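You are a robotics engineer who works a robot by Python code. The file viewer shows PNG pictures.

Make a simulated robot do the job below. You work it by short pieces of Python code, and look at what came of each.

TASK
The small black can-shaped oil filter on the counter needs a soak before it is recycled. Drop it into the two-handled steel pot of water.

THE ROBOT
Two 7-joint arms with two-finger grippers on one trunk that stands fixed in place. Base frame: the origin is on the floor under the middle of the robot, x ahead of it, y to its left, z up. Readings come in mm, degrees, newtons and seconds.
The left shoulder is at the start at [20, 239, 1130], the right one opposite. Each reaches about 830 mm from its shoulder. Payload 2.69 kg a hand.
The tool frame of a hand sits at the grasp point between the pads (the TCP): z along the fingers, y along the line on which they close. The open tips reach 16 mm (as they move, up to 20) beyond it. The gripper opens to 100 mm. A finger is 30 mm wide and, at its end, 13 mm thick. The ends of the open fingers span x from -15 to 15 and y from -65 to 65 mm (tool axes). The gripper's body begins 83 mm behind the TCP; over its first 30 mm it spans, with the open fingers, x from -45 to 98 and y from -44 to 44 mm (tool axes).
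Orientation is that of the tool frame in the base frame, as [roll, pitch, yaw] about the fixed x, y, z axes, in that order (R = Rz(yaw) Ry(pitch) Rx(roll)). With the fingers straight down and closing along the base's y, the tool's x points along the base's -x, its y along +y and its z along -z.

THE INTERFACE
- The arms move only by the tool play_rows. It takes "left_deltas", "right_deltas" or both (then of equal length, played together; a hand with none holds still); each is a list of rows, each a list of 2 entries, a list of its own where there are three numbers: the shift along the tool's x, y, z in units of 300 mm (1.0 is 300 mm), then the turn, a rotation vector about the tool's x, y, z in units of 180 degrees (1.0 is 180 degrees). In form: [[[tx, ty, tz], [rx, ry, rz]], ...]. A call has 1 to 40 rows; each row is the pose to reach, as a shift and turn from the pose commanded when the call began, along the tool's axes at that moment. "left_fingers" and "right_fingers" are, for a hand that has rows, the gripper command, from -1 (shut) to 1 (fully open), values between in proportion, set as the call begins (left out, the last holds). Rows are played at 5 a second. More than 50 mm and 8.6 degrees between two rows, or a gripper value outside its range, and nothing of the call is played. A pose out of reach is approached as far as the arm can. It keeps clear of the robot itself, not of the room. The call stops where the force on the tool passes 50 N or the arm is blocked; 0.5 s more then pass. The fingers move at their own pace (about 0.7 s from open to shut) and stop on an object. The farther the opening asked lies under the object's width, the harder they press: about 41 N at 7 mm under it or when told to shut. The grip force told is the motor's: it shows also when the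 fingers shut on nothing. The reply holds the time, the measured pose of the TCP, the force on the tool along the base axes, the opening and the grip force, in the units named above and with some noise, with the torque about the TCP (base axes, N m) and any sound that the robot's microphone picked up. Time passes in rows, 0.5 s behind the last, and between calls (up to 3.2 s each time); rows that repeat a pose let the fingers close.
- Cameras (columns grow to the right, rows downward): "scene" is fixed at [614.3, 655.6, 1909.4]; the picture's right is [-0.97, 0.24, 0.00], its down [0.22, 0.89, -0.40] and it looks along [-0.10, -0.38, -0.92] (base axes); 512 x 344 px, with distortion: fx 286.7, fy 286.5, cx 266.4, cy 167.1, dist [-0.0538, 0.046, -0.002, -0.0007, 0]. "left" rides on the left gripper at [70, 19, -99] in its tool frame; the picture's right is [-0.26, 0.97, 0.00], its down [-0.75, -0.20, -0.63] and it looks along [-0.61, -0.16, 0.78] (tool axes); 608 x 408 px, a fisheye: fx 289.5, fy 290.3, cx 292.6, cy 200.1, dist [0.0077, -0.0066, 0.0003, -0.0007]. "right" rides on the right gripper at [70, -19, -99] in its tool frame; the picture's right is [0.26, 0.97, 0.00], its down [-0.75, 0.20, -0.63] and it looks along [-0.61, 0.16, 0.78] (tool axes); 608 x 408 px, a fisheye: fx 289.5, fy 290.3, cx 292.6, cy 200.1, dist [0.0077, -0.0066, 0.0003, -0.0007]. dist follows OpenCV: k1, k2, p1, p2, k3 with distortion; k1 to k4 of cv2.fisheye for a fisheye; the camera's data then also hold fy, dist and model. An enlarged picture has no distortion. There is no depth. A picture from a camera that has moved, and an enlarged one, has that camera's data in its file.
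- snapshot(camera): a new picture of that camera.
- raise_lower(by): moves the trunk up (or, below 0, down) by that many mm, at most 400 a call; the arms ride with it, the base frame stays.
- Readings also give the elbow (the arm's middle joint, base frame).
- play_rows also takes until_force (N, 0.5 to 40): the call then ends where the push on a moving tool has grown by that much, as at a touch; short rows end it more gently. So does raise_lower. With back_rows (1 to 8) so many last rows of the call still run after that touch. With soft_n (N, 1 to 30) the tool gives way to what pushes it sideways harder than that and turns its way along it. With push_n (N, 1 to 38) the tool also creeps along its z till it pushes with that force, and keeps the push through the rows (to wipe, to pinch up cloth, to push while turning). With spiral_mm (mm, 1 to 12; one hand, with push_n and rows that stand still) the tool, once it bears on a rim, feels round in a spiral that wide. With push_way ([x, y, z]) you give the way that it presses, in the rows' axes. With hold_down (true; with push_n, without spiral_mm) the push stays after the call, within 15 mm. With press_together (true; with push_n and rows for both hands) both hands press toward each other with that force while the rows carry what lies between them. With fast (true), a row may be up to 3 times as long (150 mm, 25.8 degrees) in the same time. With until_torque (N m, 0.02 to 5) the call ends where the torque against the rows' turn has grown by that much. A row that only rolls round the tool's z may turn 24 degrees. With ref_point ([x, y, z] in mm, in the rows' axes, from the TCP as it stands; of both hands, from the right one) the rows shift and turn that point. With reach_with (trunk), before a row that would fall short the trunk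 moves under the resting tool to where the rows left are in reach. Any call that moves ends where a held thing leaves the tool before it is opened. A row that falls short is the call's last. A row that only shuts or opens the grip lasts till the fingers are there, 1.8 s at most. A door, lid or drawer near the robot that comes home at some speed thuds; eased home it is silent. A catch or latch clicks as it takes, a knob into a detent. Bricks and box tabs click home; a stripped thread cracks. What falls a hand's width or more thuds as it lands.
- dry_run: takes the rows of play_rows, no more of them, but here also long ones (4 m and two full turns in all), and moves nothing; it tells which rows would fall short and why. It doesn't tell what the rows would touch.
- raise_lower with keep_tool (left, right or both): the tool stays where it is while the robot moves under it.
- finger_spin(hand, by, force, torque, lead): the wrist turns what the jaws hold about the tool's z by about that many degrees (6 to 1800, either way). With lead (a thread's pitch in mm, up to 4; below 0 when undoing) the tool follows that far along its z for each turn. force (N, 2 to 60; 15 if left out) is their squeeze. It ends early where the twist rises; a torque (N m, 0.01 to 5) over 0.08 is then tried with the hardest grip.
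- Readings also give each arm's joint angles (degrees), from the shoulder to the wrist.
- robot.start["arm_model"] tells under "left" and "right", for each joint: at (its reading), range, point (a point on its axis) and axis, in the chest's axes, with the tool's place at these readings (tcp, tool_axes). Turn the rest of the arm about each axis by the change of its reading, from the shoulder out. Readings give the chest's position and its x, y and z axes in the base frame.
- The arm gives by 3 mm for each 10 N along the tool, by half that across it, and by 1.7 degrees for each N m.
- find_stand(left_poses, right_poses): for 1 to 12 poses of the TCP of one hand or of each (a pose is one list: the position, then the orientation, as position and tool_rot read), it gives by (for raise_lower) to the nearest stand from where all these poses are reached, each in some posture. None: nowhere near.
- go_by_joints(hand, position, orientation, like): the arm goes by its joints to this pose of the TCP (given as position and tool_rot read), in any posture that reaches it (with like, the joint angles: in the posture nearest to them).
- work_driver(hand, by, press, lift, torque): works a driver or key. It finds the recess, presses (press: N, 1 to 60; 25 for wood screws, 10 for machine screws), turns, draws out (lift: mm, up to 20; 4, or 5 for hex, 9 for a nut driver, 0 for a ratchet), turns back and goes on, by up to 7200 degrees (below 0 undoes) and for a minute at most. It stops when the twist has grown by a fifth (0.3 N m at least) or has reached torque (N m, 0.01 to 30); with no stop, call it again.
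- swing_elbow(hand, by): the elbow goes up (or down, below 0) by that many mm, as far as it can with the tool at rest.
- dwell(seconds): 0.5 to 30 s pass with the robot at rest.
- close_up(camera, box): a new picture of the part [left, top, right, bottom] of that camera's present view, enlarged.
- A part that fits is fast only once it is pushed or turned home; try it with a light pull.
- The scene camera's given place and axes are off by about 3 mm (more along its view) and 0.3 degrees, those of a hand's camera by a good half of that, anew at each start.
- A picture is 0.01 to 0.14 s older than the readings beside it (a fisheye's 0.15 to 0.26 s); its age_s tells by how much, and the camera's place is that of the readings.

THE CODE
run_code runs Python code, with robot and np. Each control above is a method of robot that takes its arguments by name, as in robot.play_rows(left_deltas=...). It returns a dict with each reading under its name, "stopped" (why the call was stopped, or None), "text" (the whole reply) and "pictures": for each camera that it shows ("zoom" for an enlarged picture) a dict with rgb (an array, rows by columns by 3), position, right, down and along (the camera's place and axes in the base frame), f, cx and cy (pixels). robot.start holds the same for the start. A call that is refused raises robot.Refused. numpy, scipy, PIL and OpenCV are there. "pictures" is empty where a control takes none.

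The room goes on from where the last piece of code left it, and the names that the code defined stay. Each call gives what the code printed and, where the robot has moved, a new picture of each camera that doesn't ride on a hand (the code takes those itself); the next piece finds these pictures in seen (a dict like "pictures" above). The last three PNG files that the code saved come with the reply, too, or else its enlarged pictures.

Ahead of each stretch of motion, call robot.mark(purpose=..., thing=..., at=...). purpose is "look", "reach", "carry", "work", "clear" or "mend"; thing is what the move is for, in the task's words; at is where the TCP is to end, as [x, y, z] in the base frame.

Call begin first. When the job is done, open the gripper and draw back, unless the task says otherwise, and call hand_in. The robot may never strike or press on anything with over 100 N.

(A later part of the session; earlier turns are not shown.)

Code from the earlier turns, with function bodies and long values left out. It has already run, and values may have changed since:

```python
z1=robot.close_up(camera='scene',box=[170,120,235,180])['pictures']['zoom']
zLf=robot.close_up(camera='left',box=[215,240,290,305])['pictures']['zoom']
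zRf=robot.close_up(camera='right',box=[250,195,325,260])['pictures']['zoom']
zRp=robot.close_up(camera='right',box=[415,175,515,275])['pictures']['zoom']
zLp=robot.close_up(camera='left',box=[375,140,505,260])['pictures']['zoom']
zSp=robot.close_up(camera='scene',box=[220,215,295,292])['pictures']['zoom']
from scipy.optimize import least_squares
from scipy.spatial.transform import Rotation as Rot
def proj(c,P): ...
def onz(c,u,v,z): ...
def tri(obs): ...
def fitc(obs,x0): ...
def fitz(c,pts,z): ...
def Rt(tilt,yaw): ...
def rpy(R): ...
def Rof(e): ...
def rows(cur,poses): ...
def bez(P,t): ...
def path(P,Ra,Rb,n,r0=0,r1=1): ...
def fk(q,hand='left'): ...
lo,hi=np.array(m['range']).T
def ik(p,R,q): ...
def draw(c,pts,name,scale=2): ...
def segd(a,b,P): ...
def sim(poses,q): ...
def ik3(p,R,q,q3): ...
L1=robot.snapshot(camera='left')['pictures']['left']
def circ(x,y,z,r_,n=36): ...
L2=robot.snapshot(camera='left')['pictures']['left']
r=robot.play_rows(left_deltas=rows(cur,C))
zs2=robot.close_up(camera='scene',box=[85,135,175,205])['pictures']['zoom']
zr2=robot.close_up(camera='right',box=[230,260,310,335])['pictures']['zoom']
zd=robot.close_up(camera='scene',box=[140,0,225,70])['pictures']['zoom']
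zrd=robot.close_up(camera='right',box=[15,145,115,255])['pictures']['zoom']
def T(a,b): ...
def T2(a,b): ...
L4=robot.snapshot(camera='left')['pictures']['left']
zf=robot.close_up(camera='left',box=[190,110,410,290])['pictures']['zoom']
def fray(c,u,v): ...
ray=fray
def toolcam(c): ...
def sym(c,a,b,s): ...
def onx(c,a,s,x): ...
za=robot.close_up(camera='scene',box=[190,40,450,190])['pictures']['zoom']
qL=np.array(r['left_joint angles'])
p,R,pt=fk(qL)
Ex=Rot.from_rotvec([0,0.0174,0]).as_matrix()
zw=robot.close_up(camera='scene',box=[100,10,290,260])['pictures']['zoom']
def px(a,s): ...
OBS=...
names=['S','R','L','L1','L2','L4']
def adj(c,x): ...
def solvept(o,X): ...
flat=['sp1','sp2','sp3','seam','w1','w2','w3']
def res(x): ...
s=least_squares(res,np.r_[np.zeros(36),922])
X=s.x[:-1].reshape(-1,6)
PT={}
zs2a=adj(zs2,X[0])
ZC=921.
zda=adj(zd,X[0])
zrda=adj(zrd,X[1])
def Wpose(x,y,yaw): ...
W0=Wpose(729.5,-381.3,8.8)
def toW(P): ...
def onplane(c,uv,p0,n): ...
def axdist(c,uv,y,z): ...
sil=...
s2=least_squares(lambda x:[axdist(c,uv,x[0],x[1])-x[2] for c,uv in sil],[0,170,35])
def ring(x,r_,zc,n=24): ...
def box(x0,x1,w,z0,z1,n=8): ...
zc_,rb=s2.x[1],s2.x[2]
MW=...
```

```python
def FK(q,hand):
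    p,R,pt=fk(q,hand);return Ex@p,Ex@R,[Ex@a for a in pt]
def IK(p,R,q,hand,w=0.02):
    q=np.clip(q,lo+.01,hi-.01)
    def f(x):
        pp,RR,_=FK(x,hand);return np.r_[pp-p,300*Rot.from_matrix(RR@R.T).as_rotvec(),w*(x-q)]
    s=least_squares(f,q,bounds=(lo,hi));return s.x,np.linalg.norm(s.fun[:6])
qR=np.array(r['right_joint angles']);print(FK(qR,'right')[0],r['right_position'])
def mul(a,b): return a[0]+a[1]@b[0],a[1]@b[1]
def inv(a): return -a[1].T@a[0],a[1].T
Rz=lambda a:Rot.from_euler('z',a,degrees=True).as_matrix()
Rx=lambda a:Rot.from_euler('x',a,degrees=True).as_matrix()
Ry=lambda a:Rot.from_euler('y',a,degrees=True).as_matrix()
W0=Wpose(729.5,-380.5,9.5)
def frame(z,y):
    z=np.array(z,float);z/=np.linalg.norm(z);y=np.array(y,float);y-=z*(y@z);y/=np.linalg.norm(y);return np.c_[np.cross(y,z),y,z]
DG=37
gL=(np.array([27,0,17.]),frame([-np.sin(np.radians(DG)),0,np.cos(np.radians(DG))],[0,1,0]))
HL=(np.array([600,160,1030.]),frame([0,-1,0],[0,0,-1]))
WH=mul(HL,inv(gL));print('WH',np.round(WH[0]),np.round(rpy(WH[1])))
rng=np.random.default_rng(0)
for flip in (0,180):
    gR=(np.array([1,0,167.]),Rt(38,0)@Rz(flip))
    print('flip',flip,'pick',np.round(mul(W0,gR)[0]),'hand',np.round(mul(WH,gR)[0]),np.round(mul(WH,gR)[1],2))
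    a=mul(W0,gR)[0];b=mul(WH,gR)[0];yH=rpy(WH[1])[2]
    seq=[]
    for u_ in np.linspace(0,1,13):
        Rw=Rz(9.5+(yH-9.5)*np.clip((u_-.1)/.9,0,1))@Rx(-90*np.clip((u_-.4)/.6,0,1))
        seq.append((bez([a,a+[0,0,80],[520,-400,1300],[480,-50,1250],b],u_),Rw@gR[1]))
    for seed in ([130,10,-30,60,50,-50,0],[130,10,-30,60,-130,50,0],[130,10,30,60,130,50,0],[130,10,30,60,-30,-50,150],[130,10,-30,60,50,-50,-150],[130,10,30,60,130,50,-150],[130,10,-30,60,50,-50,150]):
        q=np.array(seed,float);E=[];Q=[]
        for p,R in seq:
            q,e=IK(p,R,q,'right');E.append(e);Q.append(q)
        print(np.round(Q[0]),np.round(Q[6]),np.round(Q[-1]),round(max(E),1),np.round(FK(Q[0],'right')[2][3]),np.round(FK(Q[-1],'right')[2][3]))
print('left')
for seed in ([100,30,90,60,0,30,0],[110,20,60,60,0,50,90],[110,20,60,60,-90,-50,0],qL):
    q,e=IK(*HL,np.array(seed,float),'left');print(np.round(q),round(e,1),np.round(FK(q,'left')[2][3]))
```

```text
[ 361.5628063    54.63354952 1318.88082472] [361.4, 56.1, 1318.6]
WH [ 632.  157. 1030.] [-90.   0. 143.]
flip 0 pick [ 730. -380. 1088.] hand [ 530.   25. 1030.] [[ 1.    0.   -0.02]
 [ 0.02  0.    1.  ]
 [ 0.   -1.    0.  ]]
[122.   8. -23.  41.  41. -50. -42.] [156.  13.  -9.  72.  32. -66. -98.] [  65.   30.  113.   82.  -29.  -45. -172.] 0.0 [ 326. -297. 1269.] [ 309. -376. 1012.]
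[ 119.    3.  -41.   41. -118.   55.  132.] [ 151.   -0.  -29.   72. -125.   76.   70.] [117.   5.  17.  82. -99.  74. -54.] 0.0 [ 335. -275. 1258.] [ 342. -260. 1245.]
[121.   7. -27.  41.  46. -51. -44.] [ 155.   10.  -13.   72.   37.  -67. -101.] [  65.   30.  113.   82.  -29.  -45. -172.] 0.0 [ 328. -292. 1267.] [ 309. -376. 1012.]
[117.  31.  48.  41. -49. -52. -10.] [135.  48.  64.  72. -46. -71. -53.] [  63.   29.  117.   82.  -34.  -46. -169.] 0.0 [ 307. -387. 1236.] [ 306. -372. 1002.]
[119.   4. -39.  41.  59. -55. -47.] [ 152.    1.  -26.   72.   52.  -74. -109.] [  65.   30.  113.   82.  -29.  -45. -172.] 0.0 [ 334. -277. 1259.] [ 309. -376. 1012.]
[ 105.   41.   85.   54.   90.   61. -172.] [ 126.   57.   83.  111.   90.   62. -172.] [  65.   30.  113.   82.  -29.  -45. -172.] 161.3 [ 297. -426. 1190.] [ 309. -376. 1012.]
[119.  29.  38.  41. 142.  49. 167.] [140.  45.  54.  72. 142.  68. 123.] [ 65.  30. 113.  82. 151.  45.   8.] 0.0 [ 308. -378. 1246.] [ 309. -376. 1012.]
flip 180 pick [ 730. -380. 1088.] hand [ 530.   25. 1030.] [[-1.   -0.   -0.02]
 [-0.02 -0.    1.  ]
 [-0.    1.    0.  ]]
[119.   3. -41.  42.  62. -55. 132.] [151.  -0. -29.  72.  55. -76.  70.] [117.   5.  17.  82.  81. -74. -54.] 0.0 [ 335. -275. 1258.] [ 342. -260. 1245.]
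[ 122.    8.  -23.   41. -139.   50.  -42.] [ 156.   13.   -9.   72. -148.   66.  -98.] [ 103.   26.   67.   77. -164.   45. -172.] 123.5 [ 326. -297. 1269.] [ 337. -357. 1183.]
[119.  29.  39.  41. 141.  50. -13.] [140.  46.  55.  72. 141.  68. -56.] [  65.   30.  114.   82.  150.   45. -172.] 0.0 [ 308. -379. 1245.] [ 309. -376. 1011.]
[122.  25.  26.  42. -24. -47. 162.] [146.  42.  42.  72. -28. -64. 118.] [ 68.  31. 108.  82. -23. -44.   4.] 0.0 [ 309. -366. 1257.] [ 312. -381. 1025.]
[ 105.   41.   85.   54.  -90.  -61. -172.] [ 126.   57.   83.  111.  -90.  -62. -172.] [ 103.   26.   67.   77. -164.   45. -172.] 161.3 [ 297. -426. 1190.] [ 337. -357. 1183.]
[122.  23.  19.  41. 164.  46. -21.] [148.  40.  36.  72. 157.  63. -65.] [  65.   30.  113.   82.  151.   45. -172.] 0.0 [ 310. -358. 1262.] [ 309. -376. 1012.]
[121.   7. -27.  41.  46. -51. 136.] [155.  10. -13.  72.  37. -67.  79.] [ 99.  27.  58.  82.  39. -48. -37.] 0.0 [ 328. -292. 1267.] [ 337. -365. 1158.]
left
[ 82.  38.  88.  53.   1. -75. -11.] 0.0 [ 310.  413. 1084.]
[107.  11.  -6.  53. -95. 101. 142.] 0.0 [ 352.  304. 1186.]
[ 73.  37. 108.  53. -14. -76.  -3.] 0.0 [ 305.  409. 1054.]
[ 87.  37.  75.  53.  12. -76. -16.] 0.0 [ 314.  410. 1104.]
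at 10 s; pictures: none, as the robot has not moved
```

```python
gR=(np.array([1,0,167.]),Rt(38,0)@Rz(180))
PK=mul(W0,gR);preR=(PK[0]-PK[1][:,2]*110,PK[1]);print(np.round(preR[0]),rpy(preR[1]))
for seed in ([125,8,-20,65,40,-45,140],[125,14,0,65,13,-45,148],[125,20,15,65,-10,-45,158]):
    qt,e=IK(*preR,np.array(seed,float),'right');print(np.round(qt),round(e,1))
    a=FK(qR,'right')[0]
    for t in np.linspace(0,1,11):
        q=qR*(1-t)+qt*t;p,R,pt=FK(q,'right')
        print('  ',round(t,1),np.round(p),np.round(pt[3]),np.round(pt[5]),np.round(p+R@[98,-19,-99]),round(segd(a,preR[0],p[None])))
```

```text
[ 664. -392. 1175.] [180.  -38.    9.5]
[141.   8. -24.  60.  36. -51. 135.] 0.0
   0.0 [ 362.   55. 1319.] [ 231. -174. 1383.] [ 362.   55. 1524.] [ 264.   36. 1418.] 0
   0.1 [ 465.   42. 1303.] [ 238. -182. 1379.] [ 402.   37. 1498.] [ 348.   82. 1371.] 78
   0.2 [ 563.    3. 1308.] [ 244. -192. 1376.] [ 442.   11. 1473.] [ 460.   89. 1351.] 141
   0.3 [ 643.  -48. 1329.] [ 250. -203. 1373.] [ 478.  -24. 1447.] [ 560.   60. 1362.] 190
   0.4 [ 700.  -98. 1356.] [ 255. -215. 1370.] [ 510.  -67. 1424.] [ 625.   15. 1389.] 227
   0.5 [ 737. -139. 1375.] [ 260. -227. 1367.] [ 535. -116. 1402.] [ 654.  -32. 1411.] 252
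   0.6 [ 758. -172. 1373.] [ 263. -240. 1364.] [ 553. -171. 1382.] [ 662.  -80. 1419.] 256
   0.7 [ 766. -206. 1346.] [ 265. -253. 1361.] [ 563. -230. 1365.] [ 664. -135. 1411.] 236
   0.8 [ 758. -251. 1295.] [ 267. -267. 1359.] [ 565. -291. 1351.] [ 670. -199. 1392.] 186
   0.9 [ 726. -314. 1232.] [ 267. -280. 1357.] [ 556. -352. 1342.] [ 679. -276. 1359.] 106
   1.0 [ 664. -392. 1175.] [ 266. -293. 1355.] [ 539. -412. 1336.] [ 677. -370. 1313.] 0
[143.  17.  -6.  60.  10. -47. 147.] 0.0
   0.0 [ 362.   55. 1319.] [ 231. -174. 1383.] [ 362.   55. 1524.] [ 264.   36. 1418.] 0
   0.1 [ 467.   36. 1314.] [ 236. -187. 1382.] [ 398.   31. 1507.] [ 349.   78. 1379.] 78
   0.2 [ 564.   -8. 1333.] [ 241. -202. 1380.] [ 432.    0. 1490.] [ 462.   80. 1372.] 144
   0.3 [ 640.  -62. 1368.] [ 246. -217. 1378.] [ 465.  -37. 1472.] [ 558.   48. 1398.] 200
   0.4 [ 691. -111. 1407.] [ 250. -233. 1376.] [ 494.  -79. 1454.] [ 613.    2. 1437.] 246
   0.5 [ 722. -147. 1432.] [ 253. -250. 1373.] [ 518. -127. 1434.] [ 633.  -43. 1464.] 277
   0.6 [ 741. -173. 1431.] [ 254. -267. 1370.] [ 537. -179. 1415.] [ 636.  -88. 1470.] 283
   0.7 [ 751. -200. 1397.] [ 255. -284. 1367.] [ 549. -235. 1395.] [ 639. -138. 1456.] 259
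   0.8 [ 747. -242. 1333.] [ 255. -301. 1363.] [ 554. -294. 1375.] [ 651. -199. 1426.] 203
   0.9 [ 721. -306. 1252.] [ 253. -318. 1359.] [ 550. -353. 1355.] [ 670. -274. 1379.] 116
   1.0 [ 664. -392. 1175.] [ 251. -336. 1355.] [ 539. -412. 1336.] [ 677. -370. 1313.] 0
[143.  25.   9.  60. -13. -47. 159.] 0.0
   0.0 [ 362.   55. 1319.] [ 231. -174. 1383.] [ 362.   55. 1524.] [ 264.   36. 1418.] 0
   0.1 [ 470.   31. 1323.] [ 236. -192. 1382.] [ 395.   25. 1514.] [ 351.   75. 1384.] 80
   0.2 [ 567.  -17. 1353.] [ 241. -211. 1381.] [ 427.  -10. 1502.] [ 466.   73. 1389.] 152
   0.3 [ 640.  -74. 1400.] [ 245. -230. 1380.] [ 457.  -49. 1489.] [ 558.   37. 1428.] 215
   0.4 [ 685. -122. 1447.] [ 248. -250. 1377.] [ 484.  -93. 1473.] [ 604.  -11. 1475.] 268
   0.5 [ 711. -154. 1477.] [ 250. -270. 1374.] [ 507. -141. 1456.] [ 614.  -55. 1505.] 302
   0.6 [ 726. -173. 1474.] [ 251. -290. 1369.] [ 525. -192. 1436.] [ 612.  -98. 1507.] 306
   0.7 [ 736. -194. 1433.] [ 251. -311. 1364.] [ 538. -245. 1414.] [ 616. -146. 1487.] 277
   0.8 [ 736. -233. 1358.] [ 249. -331. 1358.] [ 545. -300. 1390.] [ 634. -202. 1450.] 214
   0.9 [ 716. -300. 1265.] [ 247. -351. 1351.] [ 546. -356. 1364.] [ 662. -274. 1392.] 120
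   1.0 [ 664. -392. 1175.] [ 243. -371. 1344.] [ 539. -412. 1336.] [ 677. -370. 1313.] 0
at 10 s; pictures: none, as the robot has not moved
```

```python
fl=lambda v:[float(x) for x in v]
qt,e=IK(*preR,np.array([125,8,-20,65,40,-45,140.]),'right')
robot.mark(purpose='mend',thing='impact wrench, borrowed to rake the oil filter back',at=fl(PK[0]))
try:
    r=robot.go_by_joints(hand='right',position=fl(preR[0]),orientation=fl(rpy(preR[1])),like=fl(qt))
    print(r['text'])
except robot.Refused as ex: print('refused',ex)
MW=np.vstack([ring(-41,31.5,174.5),ring(48,31.5,174.5),ring(60,26,174.5),ring(-50,26,174.5),ring(-88,15,174.5),box(-105,-88,5.5,169,180,2),box(-45,45,30,0,50)])
def wpts(W): return W[0]+MW@W[1].T
R2=robot.snapshot(camera='right')['pictures']['right'];draw(R2,[(wpts(W0),(0,255,0))],'R2.png')
```

```text
time: 16.5
left_position: [702.3, 251.5, 1092.6]
left_tool_rot: [-179.9, 35.0, -179.7]
left_contact_force: [0.7, -0.8, 0.0]
left_torque: [0.01, 0.01, -0.03]
left_gripper_width: 0.0
left_finger_force: 38.7
left_joint angles: [130.4, 16.7, 28.6, 62.4, -47.2, -43.0, 24.2]
left_elbow: [275.6, 316.5, 1312.6]
right_position: [663.5, -391.5, 1175.9]
right_tool_rot: [180.0, -37.9, 9.6]
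right_contact_force: [-0.6, 0.8, 0.7]
right_torque: [0.02, -0.02, -0.01]
right_gripper_width: 100.2
right_finger_force: 0.0
right_joint angles: [140.5, 7.5, -23.9, 58.9, 36.1, -51.4, 134.7]
right_elbow: [245.9, -292.0, 1357.9]
trunk travel left (down, up): [-357.0, 333.0]
chest position: [20.1, 0.1, 1129.2]
chest axes: [[0.9998, 0.0001, -0.0174], [-0.0001, 1.0, 0.0], [0.0174, 0.0, 0.9998]]
at 16 s; pictures: scene, R2.png
```

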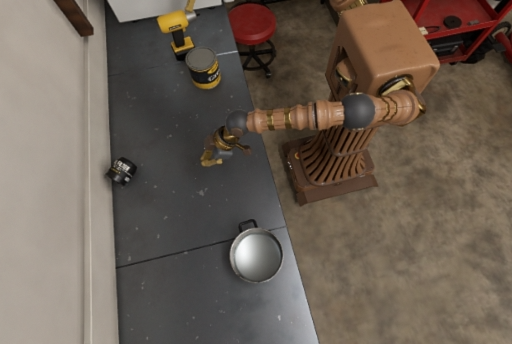

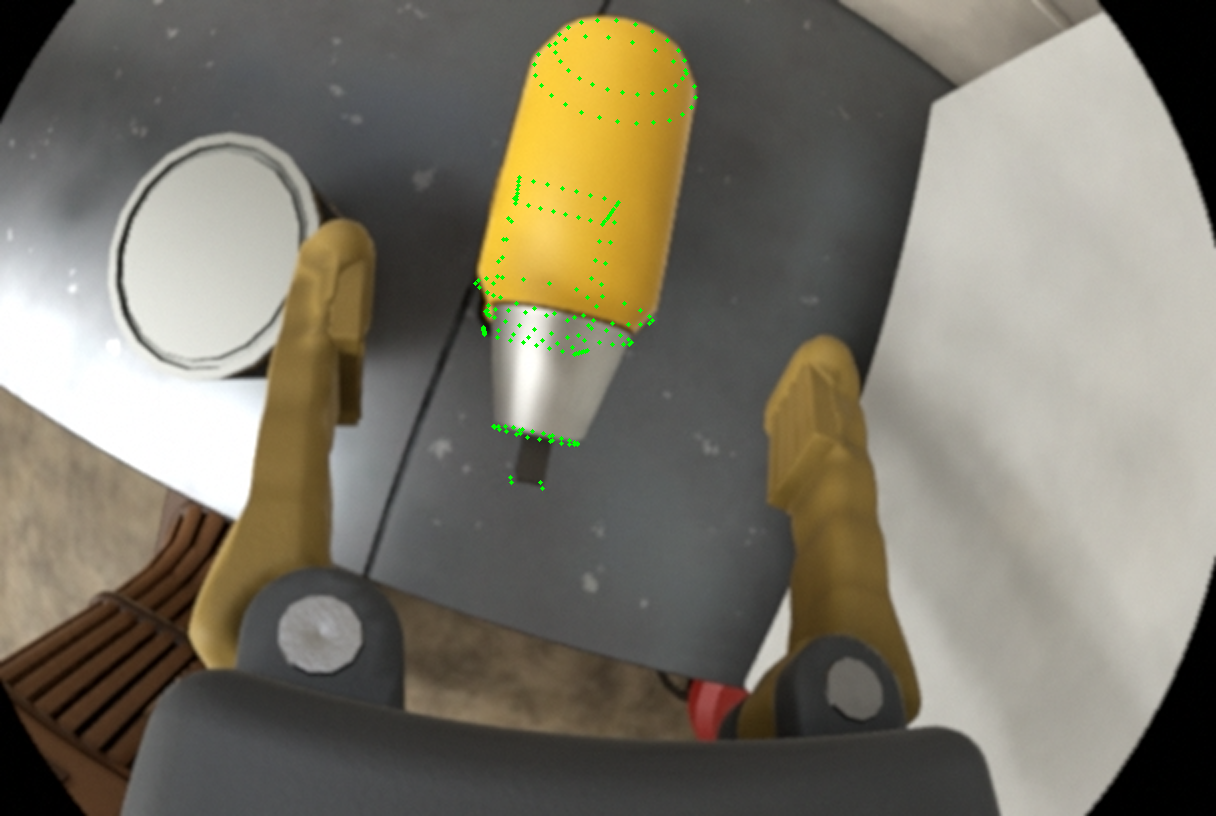

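```python
W0=Wpose(731,-380.8,10)
PK=mul(W0,gR)
curR=preR
def seg(a,b,n): return path([a[0],b[0]+1e-6],a[1],b[1],n)
def brief(r,h): print(h,'stopped:',r['stopped'],r[h+'_position'],r[h+'_tool_rot'],'F',r.get(h+'_mean force',r[h+'_contact_force']),'T',r[h+'_torque'],'w',r[h+'_gripper_width'],r[h+'_finger_force'],'q',r[h+'_joint angles'])
B=seg(curR,PK,7)
d=robot.dry_run(right_deltas=rows(curR,B+[(PK[0]+[0,0,20],PK[1])]))['text'];print(d);assert d.startswith('every')
r=robot.play_rows(right_deltas=rows(curR,B));curR=PK;brief(r,'right')
assert r['stopped'] is None and np.linalg.norm(r['right_contact_force'])<4
r=robot.play_rows(right_deltas=rows(curR,[curR]),right_fingers=-1);brief(r,'right')
R3=robot.snapshot(camera='right')['pictures']['right'];draw(R3,[(wpts(W0),(0,255,0))],'R3.png')
if 54<r['right_gripper_width']<70:
    up=(PK[0]+[0,0,18],PK[1])
    r=robot.play_rows(right_deltas=rows(curR,seg(curR,up,4)+[up]*4));curR=up;brief(r,'right')
    def meas(r,h): return np.array(r[h+'_position']),Rof(r[h+'_tool_rot'])
    R4=robot.snapshot(camera='right')['pictures']['right'];draw(R4,[(wpts(mul(meas(r,'right'),inv(gR))),(0,255,0))],'R4.png')
    z=adj(robot.close_up(camera='scene',box=[140,0,225,70])['pictures']['zoom'],X[0]);draw(z,[(wpts(mul(meas(r,'right'),inv(gR))),(0,255,0))],'zd.png')
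```

```text
every row is in reach
right stopped: None [731.8, -380.4, 1088.0] [-179.5, -37.3, 9.7] F [-0.1, -0.3, 0.1] T [-0.01, 0.01, 0.0] w 100.2 0.0 q [120.4, 9.8, -21.3, 37.2, 37.3, -52.3, 139.9]
right stopped: None [733.1, -379.2, 1089.2] [-179.8, -37.4, 10.4] F [-1.8, -0.07, -0.25] T [0.05, -0.03, -0.04] w 63.8 40.2 q [120.3, 9.8, -21.2, 37.0, 37.3, -52.2, 139.6]
right stopped: None [732.9, -380.6, 1103.6] [-179.9, -37.0, 10.2] F [-0.22, -0.02, -15.61] T [0.04, -0.06, 0.02] w 63.8 40.5 q [120.6, 9.9, -21.9, 34.2, 36.5, -55.3, 141.5]
at 22 s; pictures: scene, R3.png, R4.png, zd.png
```

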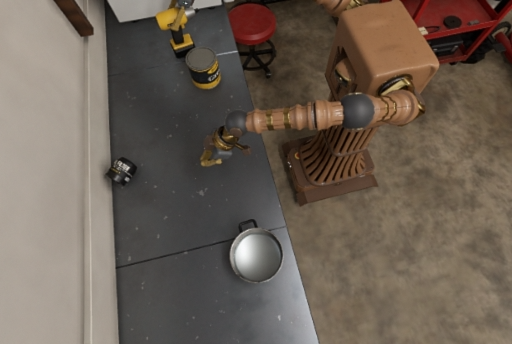

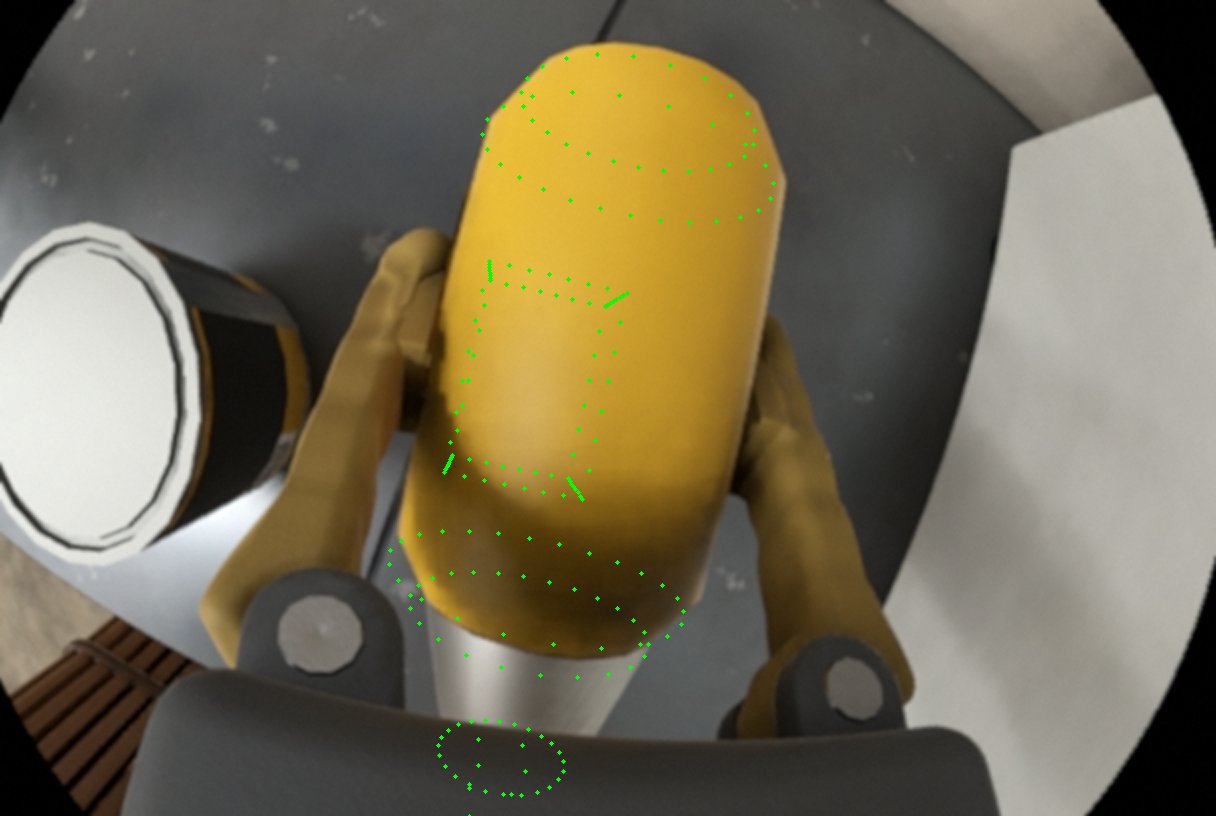

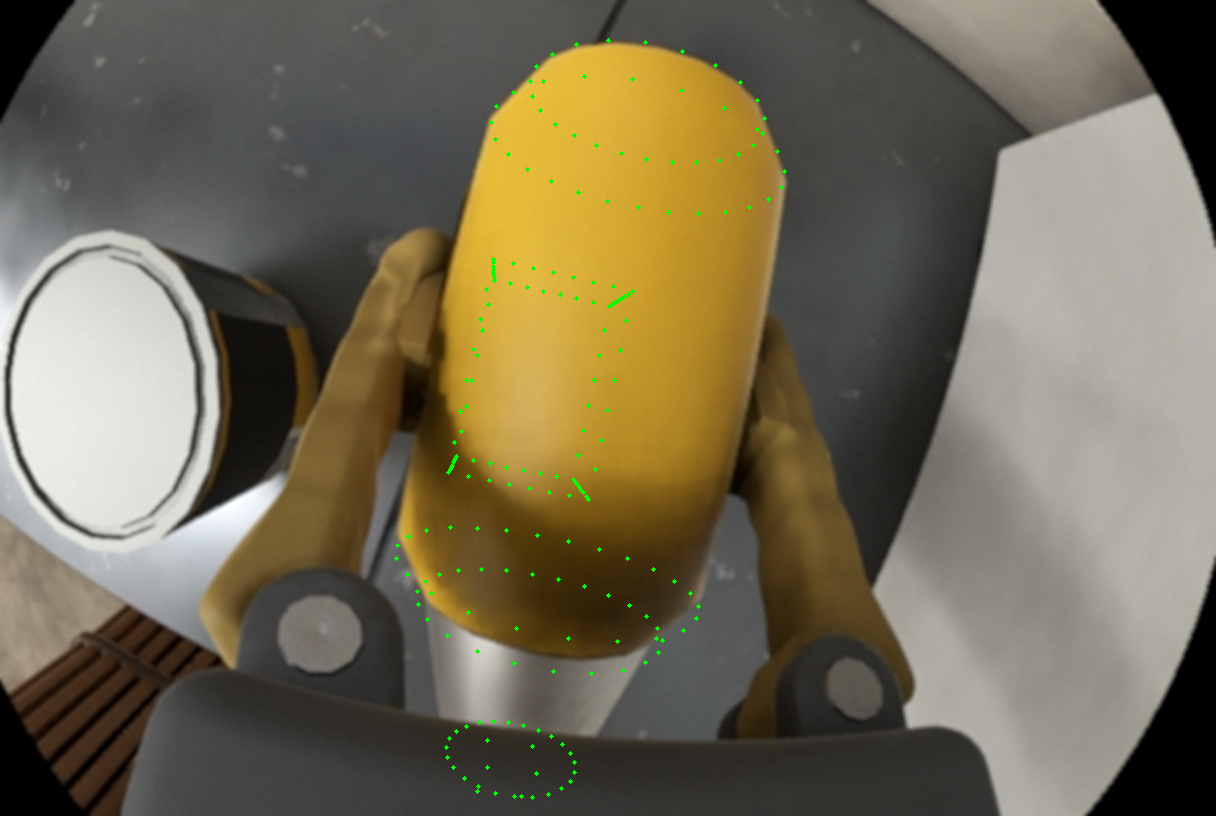

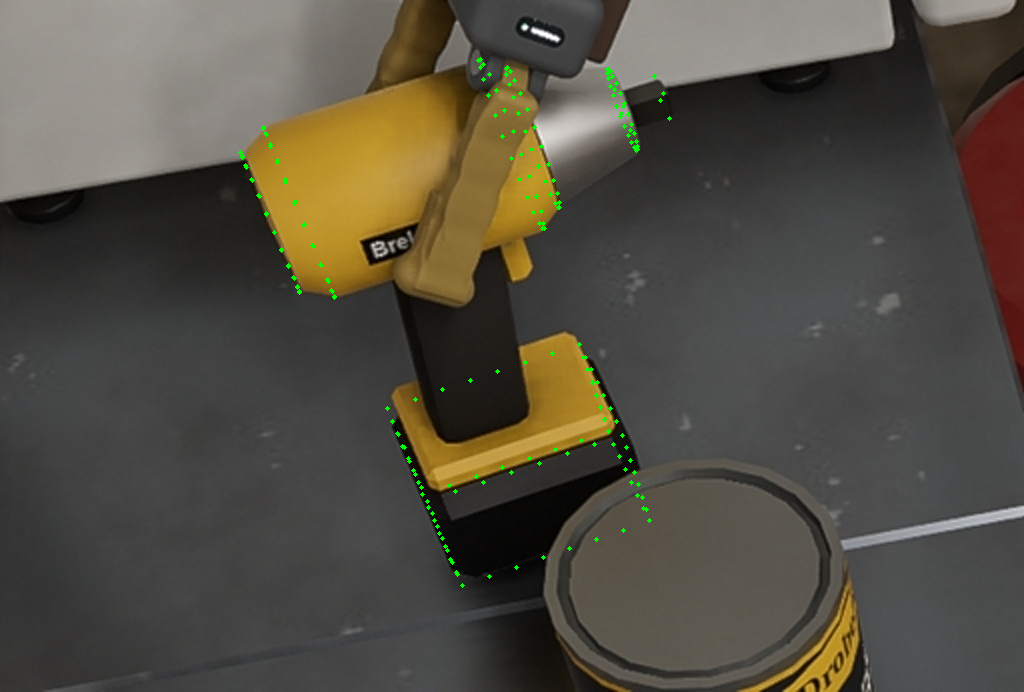

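```python
canobs=[(zda,[px(a,2) for a in [(546,590),(700,459),(847,560),(780,675),(590,660)]]),(zrda,[px(a,1.5) for a in [(724,350),(820,281),(760,435),(880,518)]]),(R2,[px(a,2) for a in [(110,270),(225,133),(300,175),(200,378),(140,345),(150,170)]])]
print(fitc(canobs,[657,-225,1040,60]))
HL=(np.array([605,130,1065.]),Rz(-2)@frame([0,-1,0],[0,0,-1]))
WH=mul(HL,inv(gL));HR=mul(WH,gR);yH=rpy(WH[1])[2];print(np.round(HR[0]),yH)
def ease(n): return (1-np.cos(np.pi*np.arange(1,n+1)/n))/2
def sstep(u,a,b):
    t=np.clip((u-a)/(b-a),0,1);return t*t*(3-2*t)
def arc(P,n):
    ts=np.linspace(0,1,400);C=np.array([bez(P,t) for t in ts]);s=np.r_[0,np.cumsum(np.linalg.norm(np.diff(C,axis=0),axis=1))];s/=s[-1]
    return [(u,bez(P,np.interp(u,s,ts))) for u in ease(n)]
mid=HR[0]+[5,0,45]
PP=[curR[0],curR[0]+[-90,-20,90],[560,-400,1330],[520,-80,1300],mid]
S1_=[(p,Rz(10+(yH-10)*np.clip((u-.05)/.95,0,1))@Rx(-45*sstep(u,.72,1.0))@gR[1]) for u,p in arc(PP,40)]
def canclear(P):
    dr=np.maximum(np.hypot(P[:,0]-657,P[:,1]+221)-60,0);dz=np.maximum(P[:,2]-1045,0);return np.hypot(dr,dz).min()
q=np.array(r['right_joint angles'])
for i,(p,R) in enumerate(S1_):
    q,e=IK(p,R,q,'right');P=wpts(mul((p,R),inv(gR)))
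    if i%2: print(i,np.round(p),np.round(q),round(e,1),'can',round(canclear(P)),'low',round(P[:,2].min()))
print(robot.dry_run(right_deltas=rows(curR,S1_[1:]+[HR]))['text'])
```

```text
(array([ 659.77643215, -220.24791307, 1038.81873657,   61.00618871]), array([-1.9,  1.2,  1.8,  4.7, -3. ,  0.8,  0.8,  0.5,  2.1, -0.9,  0.8,
       -1.4, -1.9, -4.9,  1.2]))
[ 531.   -3. 1065.] 140.99999999999997
1 [ 729. -381. 1109.] [123.   9. -22.  38.  37. -53. 140.] 0.0 can 80 low 942
3 [ 722. -383. 1117.] [125.   9. -22.  42.  37. -52. 139.] 0.0 can 81 low 950
5 [ 709. -385. 1130.] [129.   9. -22.  46.  37. -52. 137.] 0.0 can 81 low 963
7 [ 692. -386. 1149.] [133.  11. -20.  48.  36. -55. 131.] 0.0 can 79 low 982
9 [ 672. -385. 1172.] [136.  13. -19.  49.  35. -60. 124.] 0.0 can 67 low 1005
11 [ 648. -378. 1199.] [140.  15. -17.  49.  33. -67. 118.] 0.0 can 49 low 1032
13 [ 623. -361. 1226.] [143.  16. -15.  49.  32. -74. 113.] 0.0 can 34 low 1059
15 [ 599. -331. 1249.] [146.  15. -12.  50.  31. -80. 108.] 0.0 can 41 low 1082
17 [ 579. -291. 1262.] [148.  14.  -9.  52.  31. -85. 103.] 0.0 can 50 low 1095
19 [ 563. -246. 1265.] [148.  12.  -5.  53.  31. -88.  98.] 0.0 can 53 low 1098
21 [ 551. -200. 1260.] [147.   9.  -1.  53.  31. -91.  93.] 0.0 can 51 low 1093
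23 [ 542. -156. 1247.] [145.   6.   4.  52.  31. -94.  88.] 0.0 can 43 low 1080
25 [ 537. -116. 1229.] [141.   3.   7.  50.  31. -97.  83.] 0.0 can 48 low 1062
27 [ 534.  -81. 1207.] [142.   2.  11.  56.  30. -89.  71.] 0.0 can 71 low 1038
29 [ 533.  -53. 1184.] [144.   4.  16.  67.  31. -76.  55.] 0.0 can 102 low 1017
31 [ 533.  -32. 1160.] [142.   8.  21.  74.  32. -66.  40.] 0.0 can 128 low 1004
33 [ 534.  -18. 1140.] [139.  10.  25.  76.  33. -62.  29.] 0.0 can 118 low 993
35 [ 535.   -9. 1124.] [135.  11.  27.  75.  33. -62.  23.] 0.0 can 114 low 983
37 [ 536.   -4. 1113.] [132.  10.  28.  73.  32. -63.  21.] 0.0 can 112 low 974
39 [ 536.   -3. 1110.] [132.  10.  29.  73.  32. -64.  20.] 0.0 can 112 low 971
every row is in reach
at 22 s; pictures: scene
```

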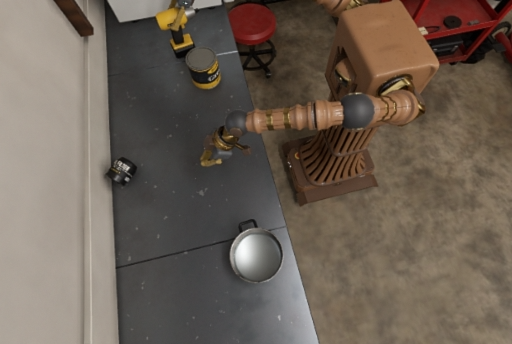

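```python
robot.mark(purpose='mend',thing='impact wrench, borrowed to rake the oil filter back',at=fl(HR[0]))
r=robot.play_rows(right_deltas=rows(curR,S1_));brief(r,'right');curR=S1_[-1] if r['stopped'] is None else meas(r,'right')
print(r['right_elbow'])
Wn=mul(meas(r,'right'),inv(gR))
R5=robot.snapshot(camera='right')['pictures']['right'];draw(R5,[(wpts(Wn),(0,255,0))],'R5.png')
z=adj(robot.close_up(camera='scene',box=[170,40,320,170])['pictures']['zoom'],X[0]);draw(z,[(wpts(Wn),(0,255,0))],'zd.png')
```

```text
right stopped: None [534.9, -3.8, 1111.6] [128.6, -26.2, 169.9] F [0.0, 0.2, -16.0] T [-0.51, 0.53, -0.02] w 63.8 40.9 q [132.2, 8.6, 26.5, 72.4, 34.4, -65.2, 19.2]
[273.9, -276.5, 1324.3]
at 31 s; pictures: scene, R5.png, zd.png
```

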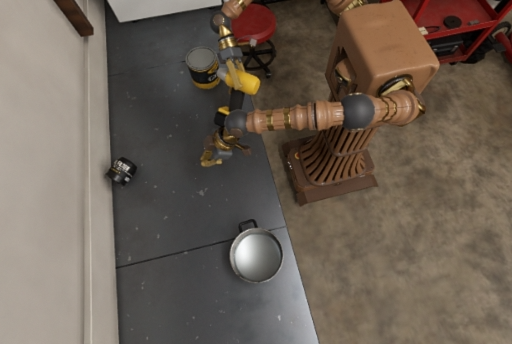

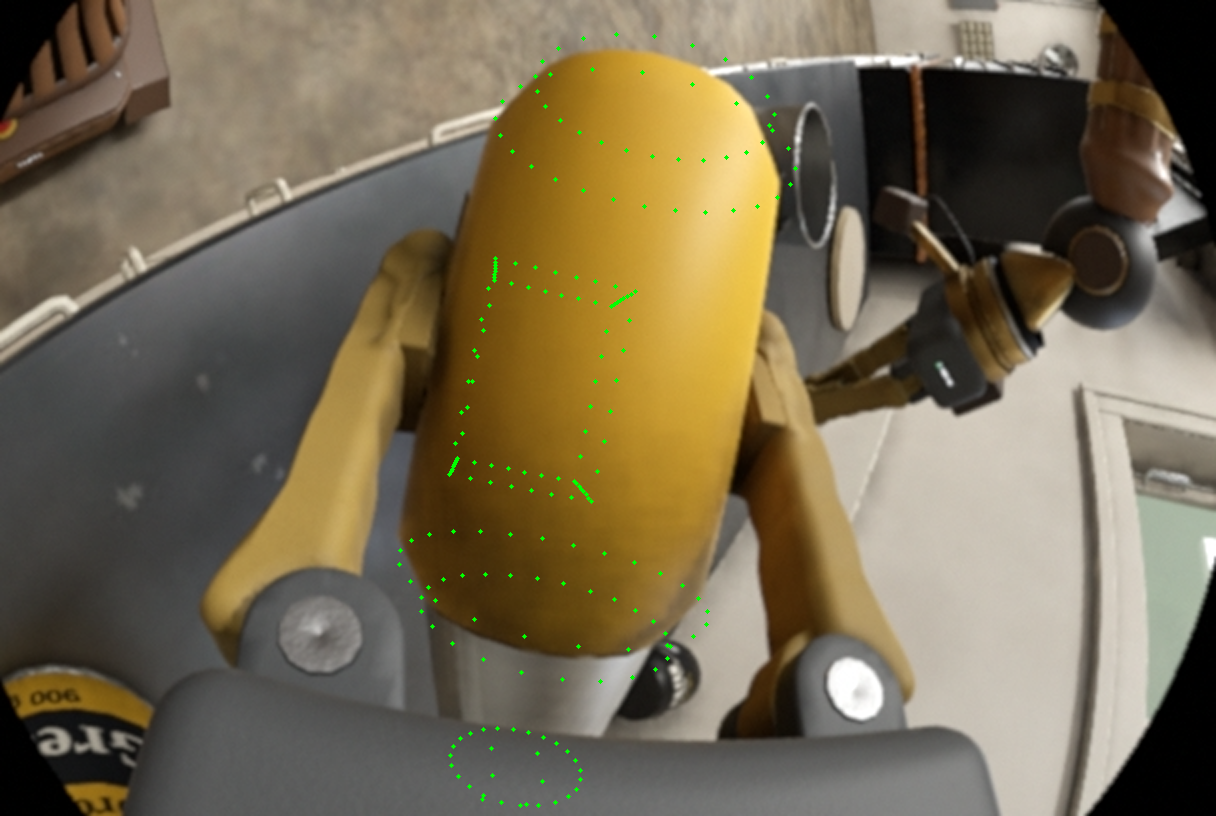

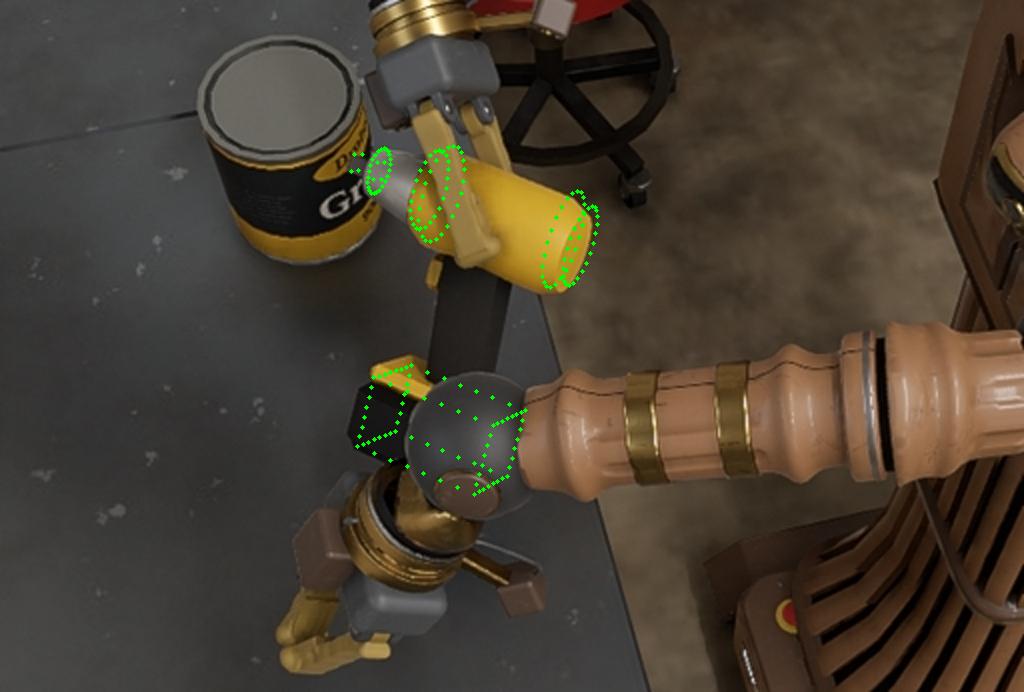

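```python
curL=(np.array([702.4,250.7,1092.]),Rof([-179.85,35,-179.7]))
preL=(HL[0]-HL[1][:,2]*62,HL[1])
SL=path([curL[0],[640,240,1075],preL[0]],curL[1],preL[1],19)
SR=[curR]*6+seg(curR,HR,13)
d=robot.dry_run(left_deltas=rows(curL,SL+[HL]),right_deltas=rows(curR,SR+[HR]))['text'];print(d);assert d.startswith('every')
robot.mark(purpose='mend',thing='impact wrench, handed to the left hand to rake the oil filter back',at=fl(HL[0]))
r=robot.play_rows(left_deltas=rows(curL,SL),right_deltas=rows(curR,SR),left_fingers=1);brief(r,'left');brief(r,'right')
if r['stopped'] is None: curL,curR=preL,HR
else: curL,curR=meas(r,'left'),meas(r,'right')
Wn=mul(meas(r,'right'),inv(gR))
L5=robot.snapshot(camera='left')['pictures']['left'];draw(L5,[(wpts(Wn),(0,255,0))],'L5.png')
R6=robot.snapshot(camera='right')['pictures']['right'];draw(R6,[(wpts(Wn),(0,255,0))],'R6.png')
z6=adj(robot.close_up(camera='scene',box=[200,70,290,170])['pictures']['zoom'],X[0]);draw(z6,[(wpts(Wn),(0,255,0))],'zd.png')
```

```text
every row is in reach
left stopped: None [607.7, 192.7, 1063.3] [-90.0, 0.1, 177.8] F [-0.3, 0.2, -1.0] T [0.01, -0.02, -0.01] w 99.4 0.1 q [90.0, 34.8, 74.7, 42.0, 12.2, -86.1, -11.4]
right stopped: None [531.0, -2.1, 1063.8] [90.7, -0.6, 178.9] F [-0.2, 0.5, -16.1] T [-0.77, 0.76, 0.01] w 63.8 40.7 q [108.8, 30.2, 50.2, 86.8, 45.9, -49.3, -37.6]
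at 36 s; pictures: scene, L5.png, R6.png, zd.png
```

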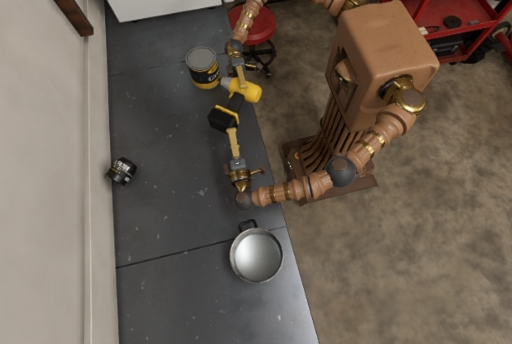

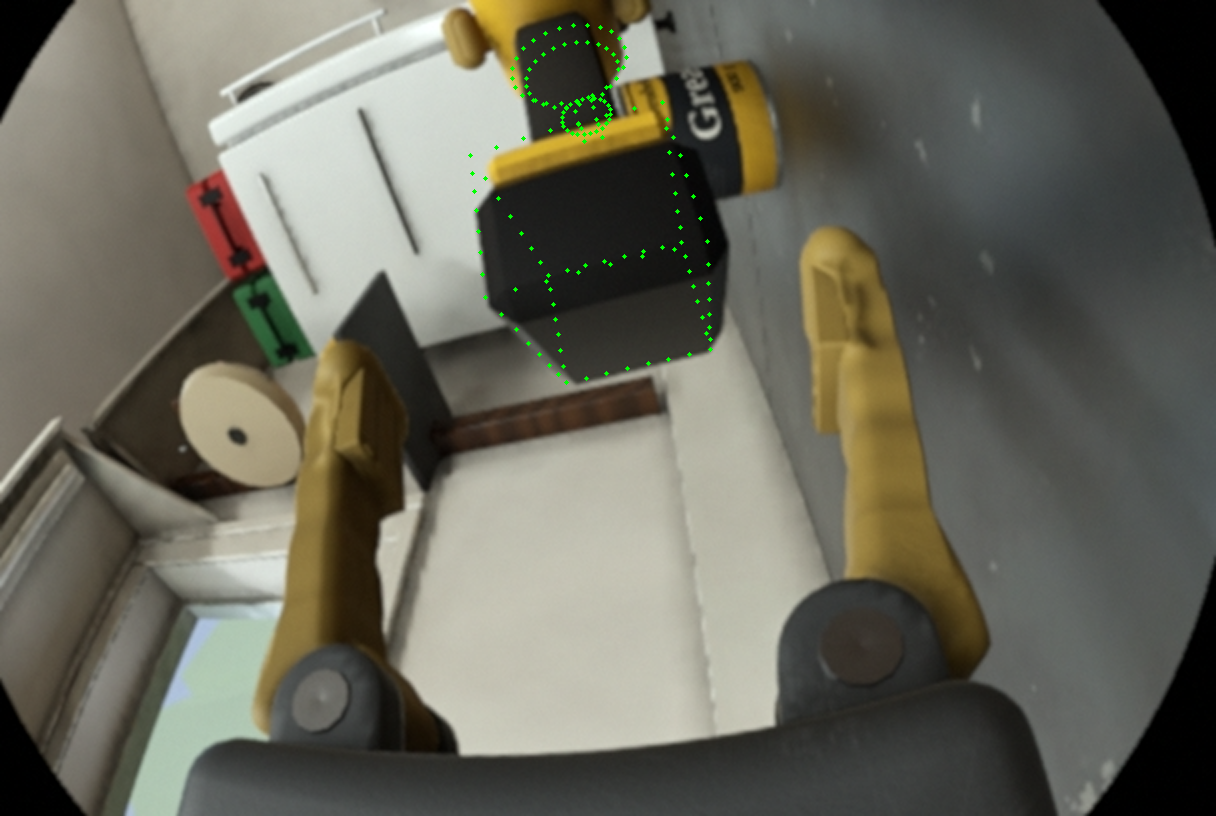

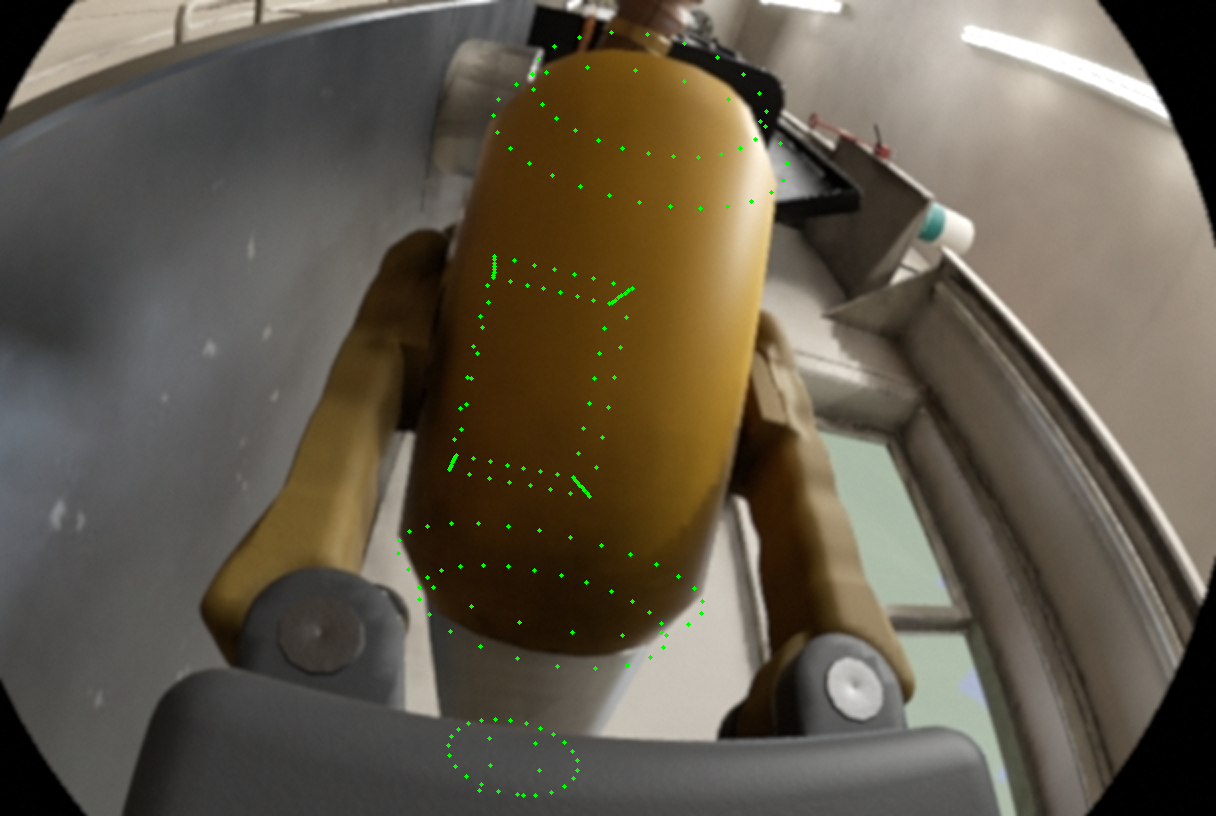

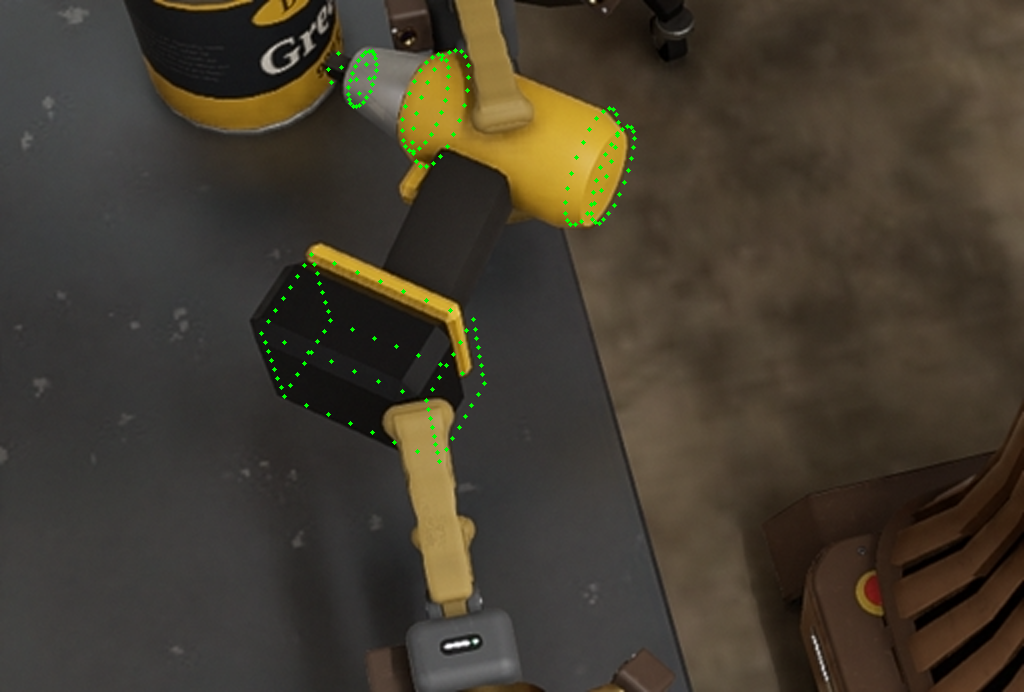

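```python
def bright(c,g=0.5):
    t=dict(c);t['rgb']=(255*(c['rgb']/255.)**g).astype(np.uint8);return t
zb=robot.close_up(camera='left',box=[205,5,395,200])['pictures']['zoom'];draw(bright(zb),[],'zb.png',1.5)
zb2=adj(robot.close_up(camera='scene',box=[205,72,265,136])['pictures']['zoom'],X[0]);draw(bright(zb2),[],'zb2.png',2.5)
```

```text
at 36 s; pictures: zb.png, zb2.png
```

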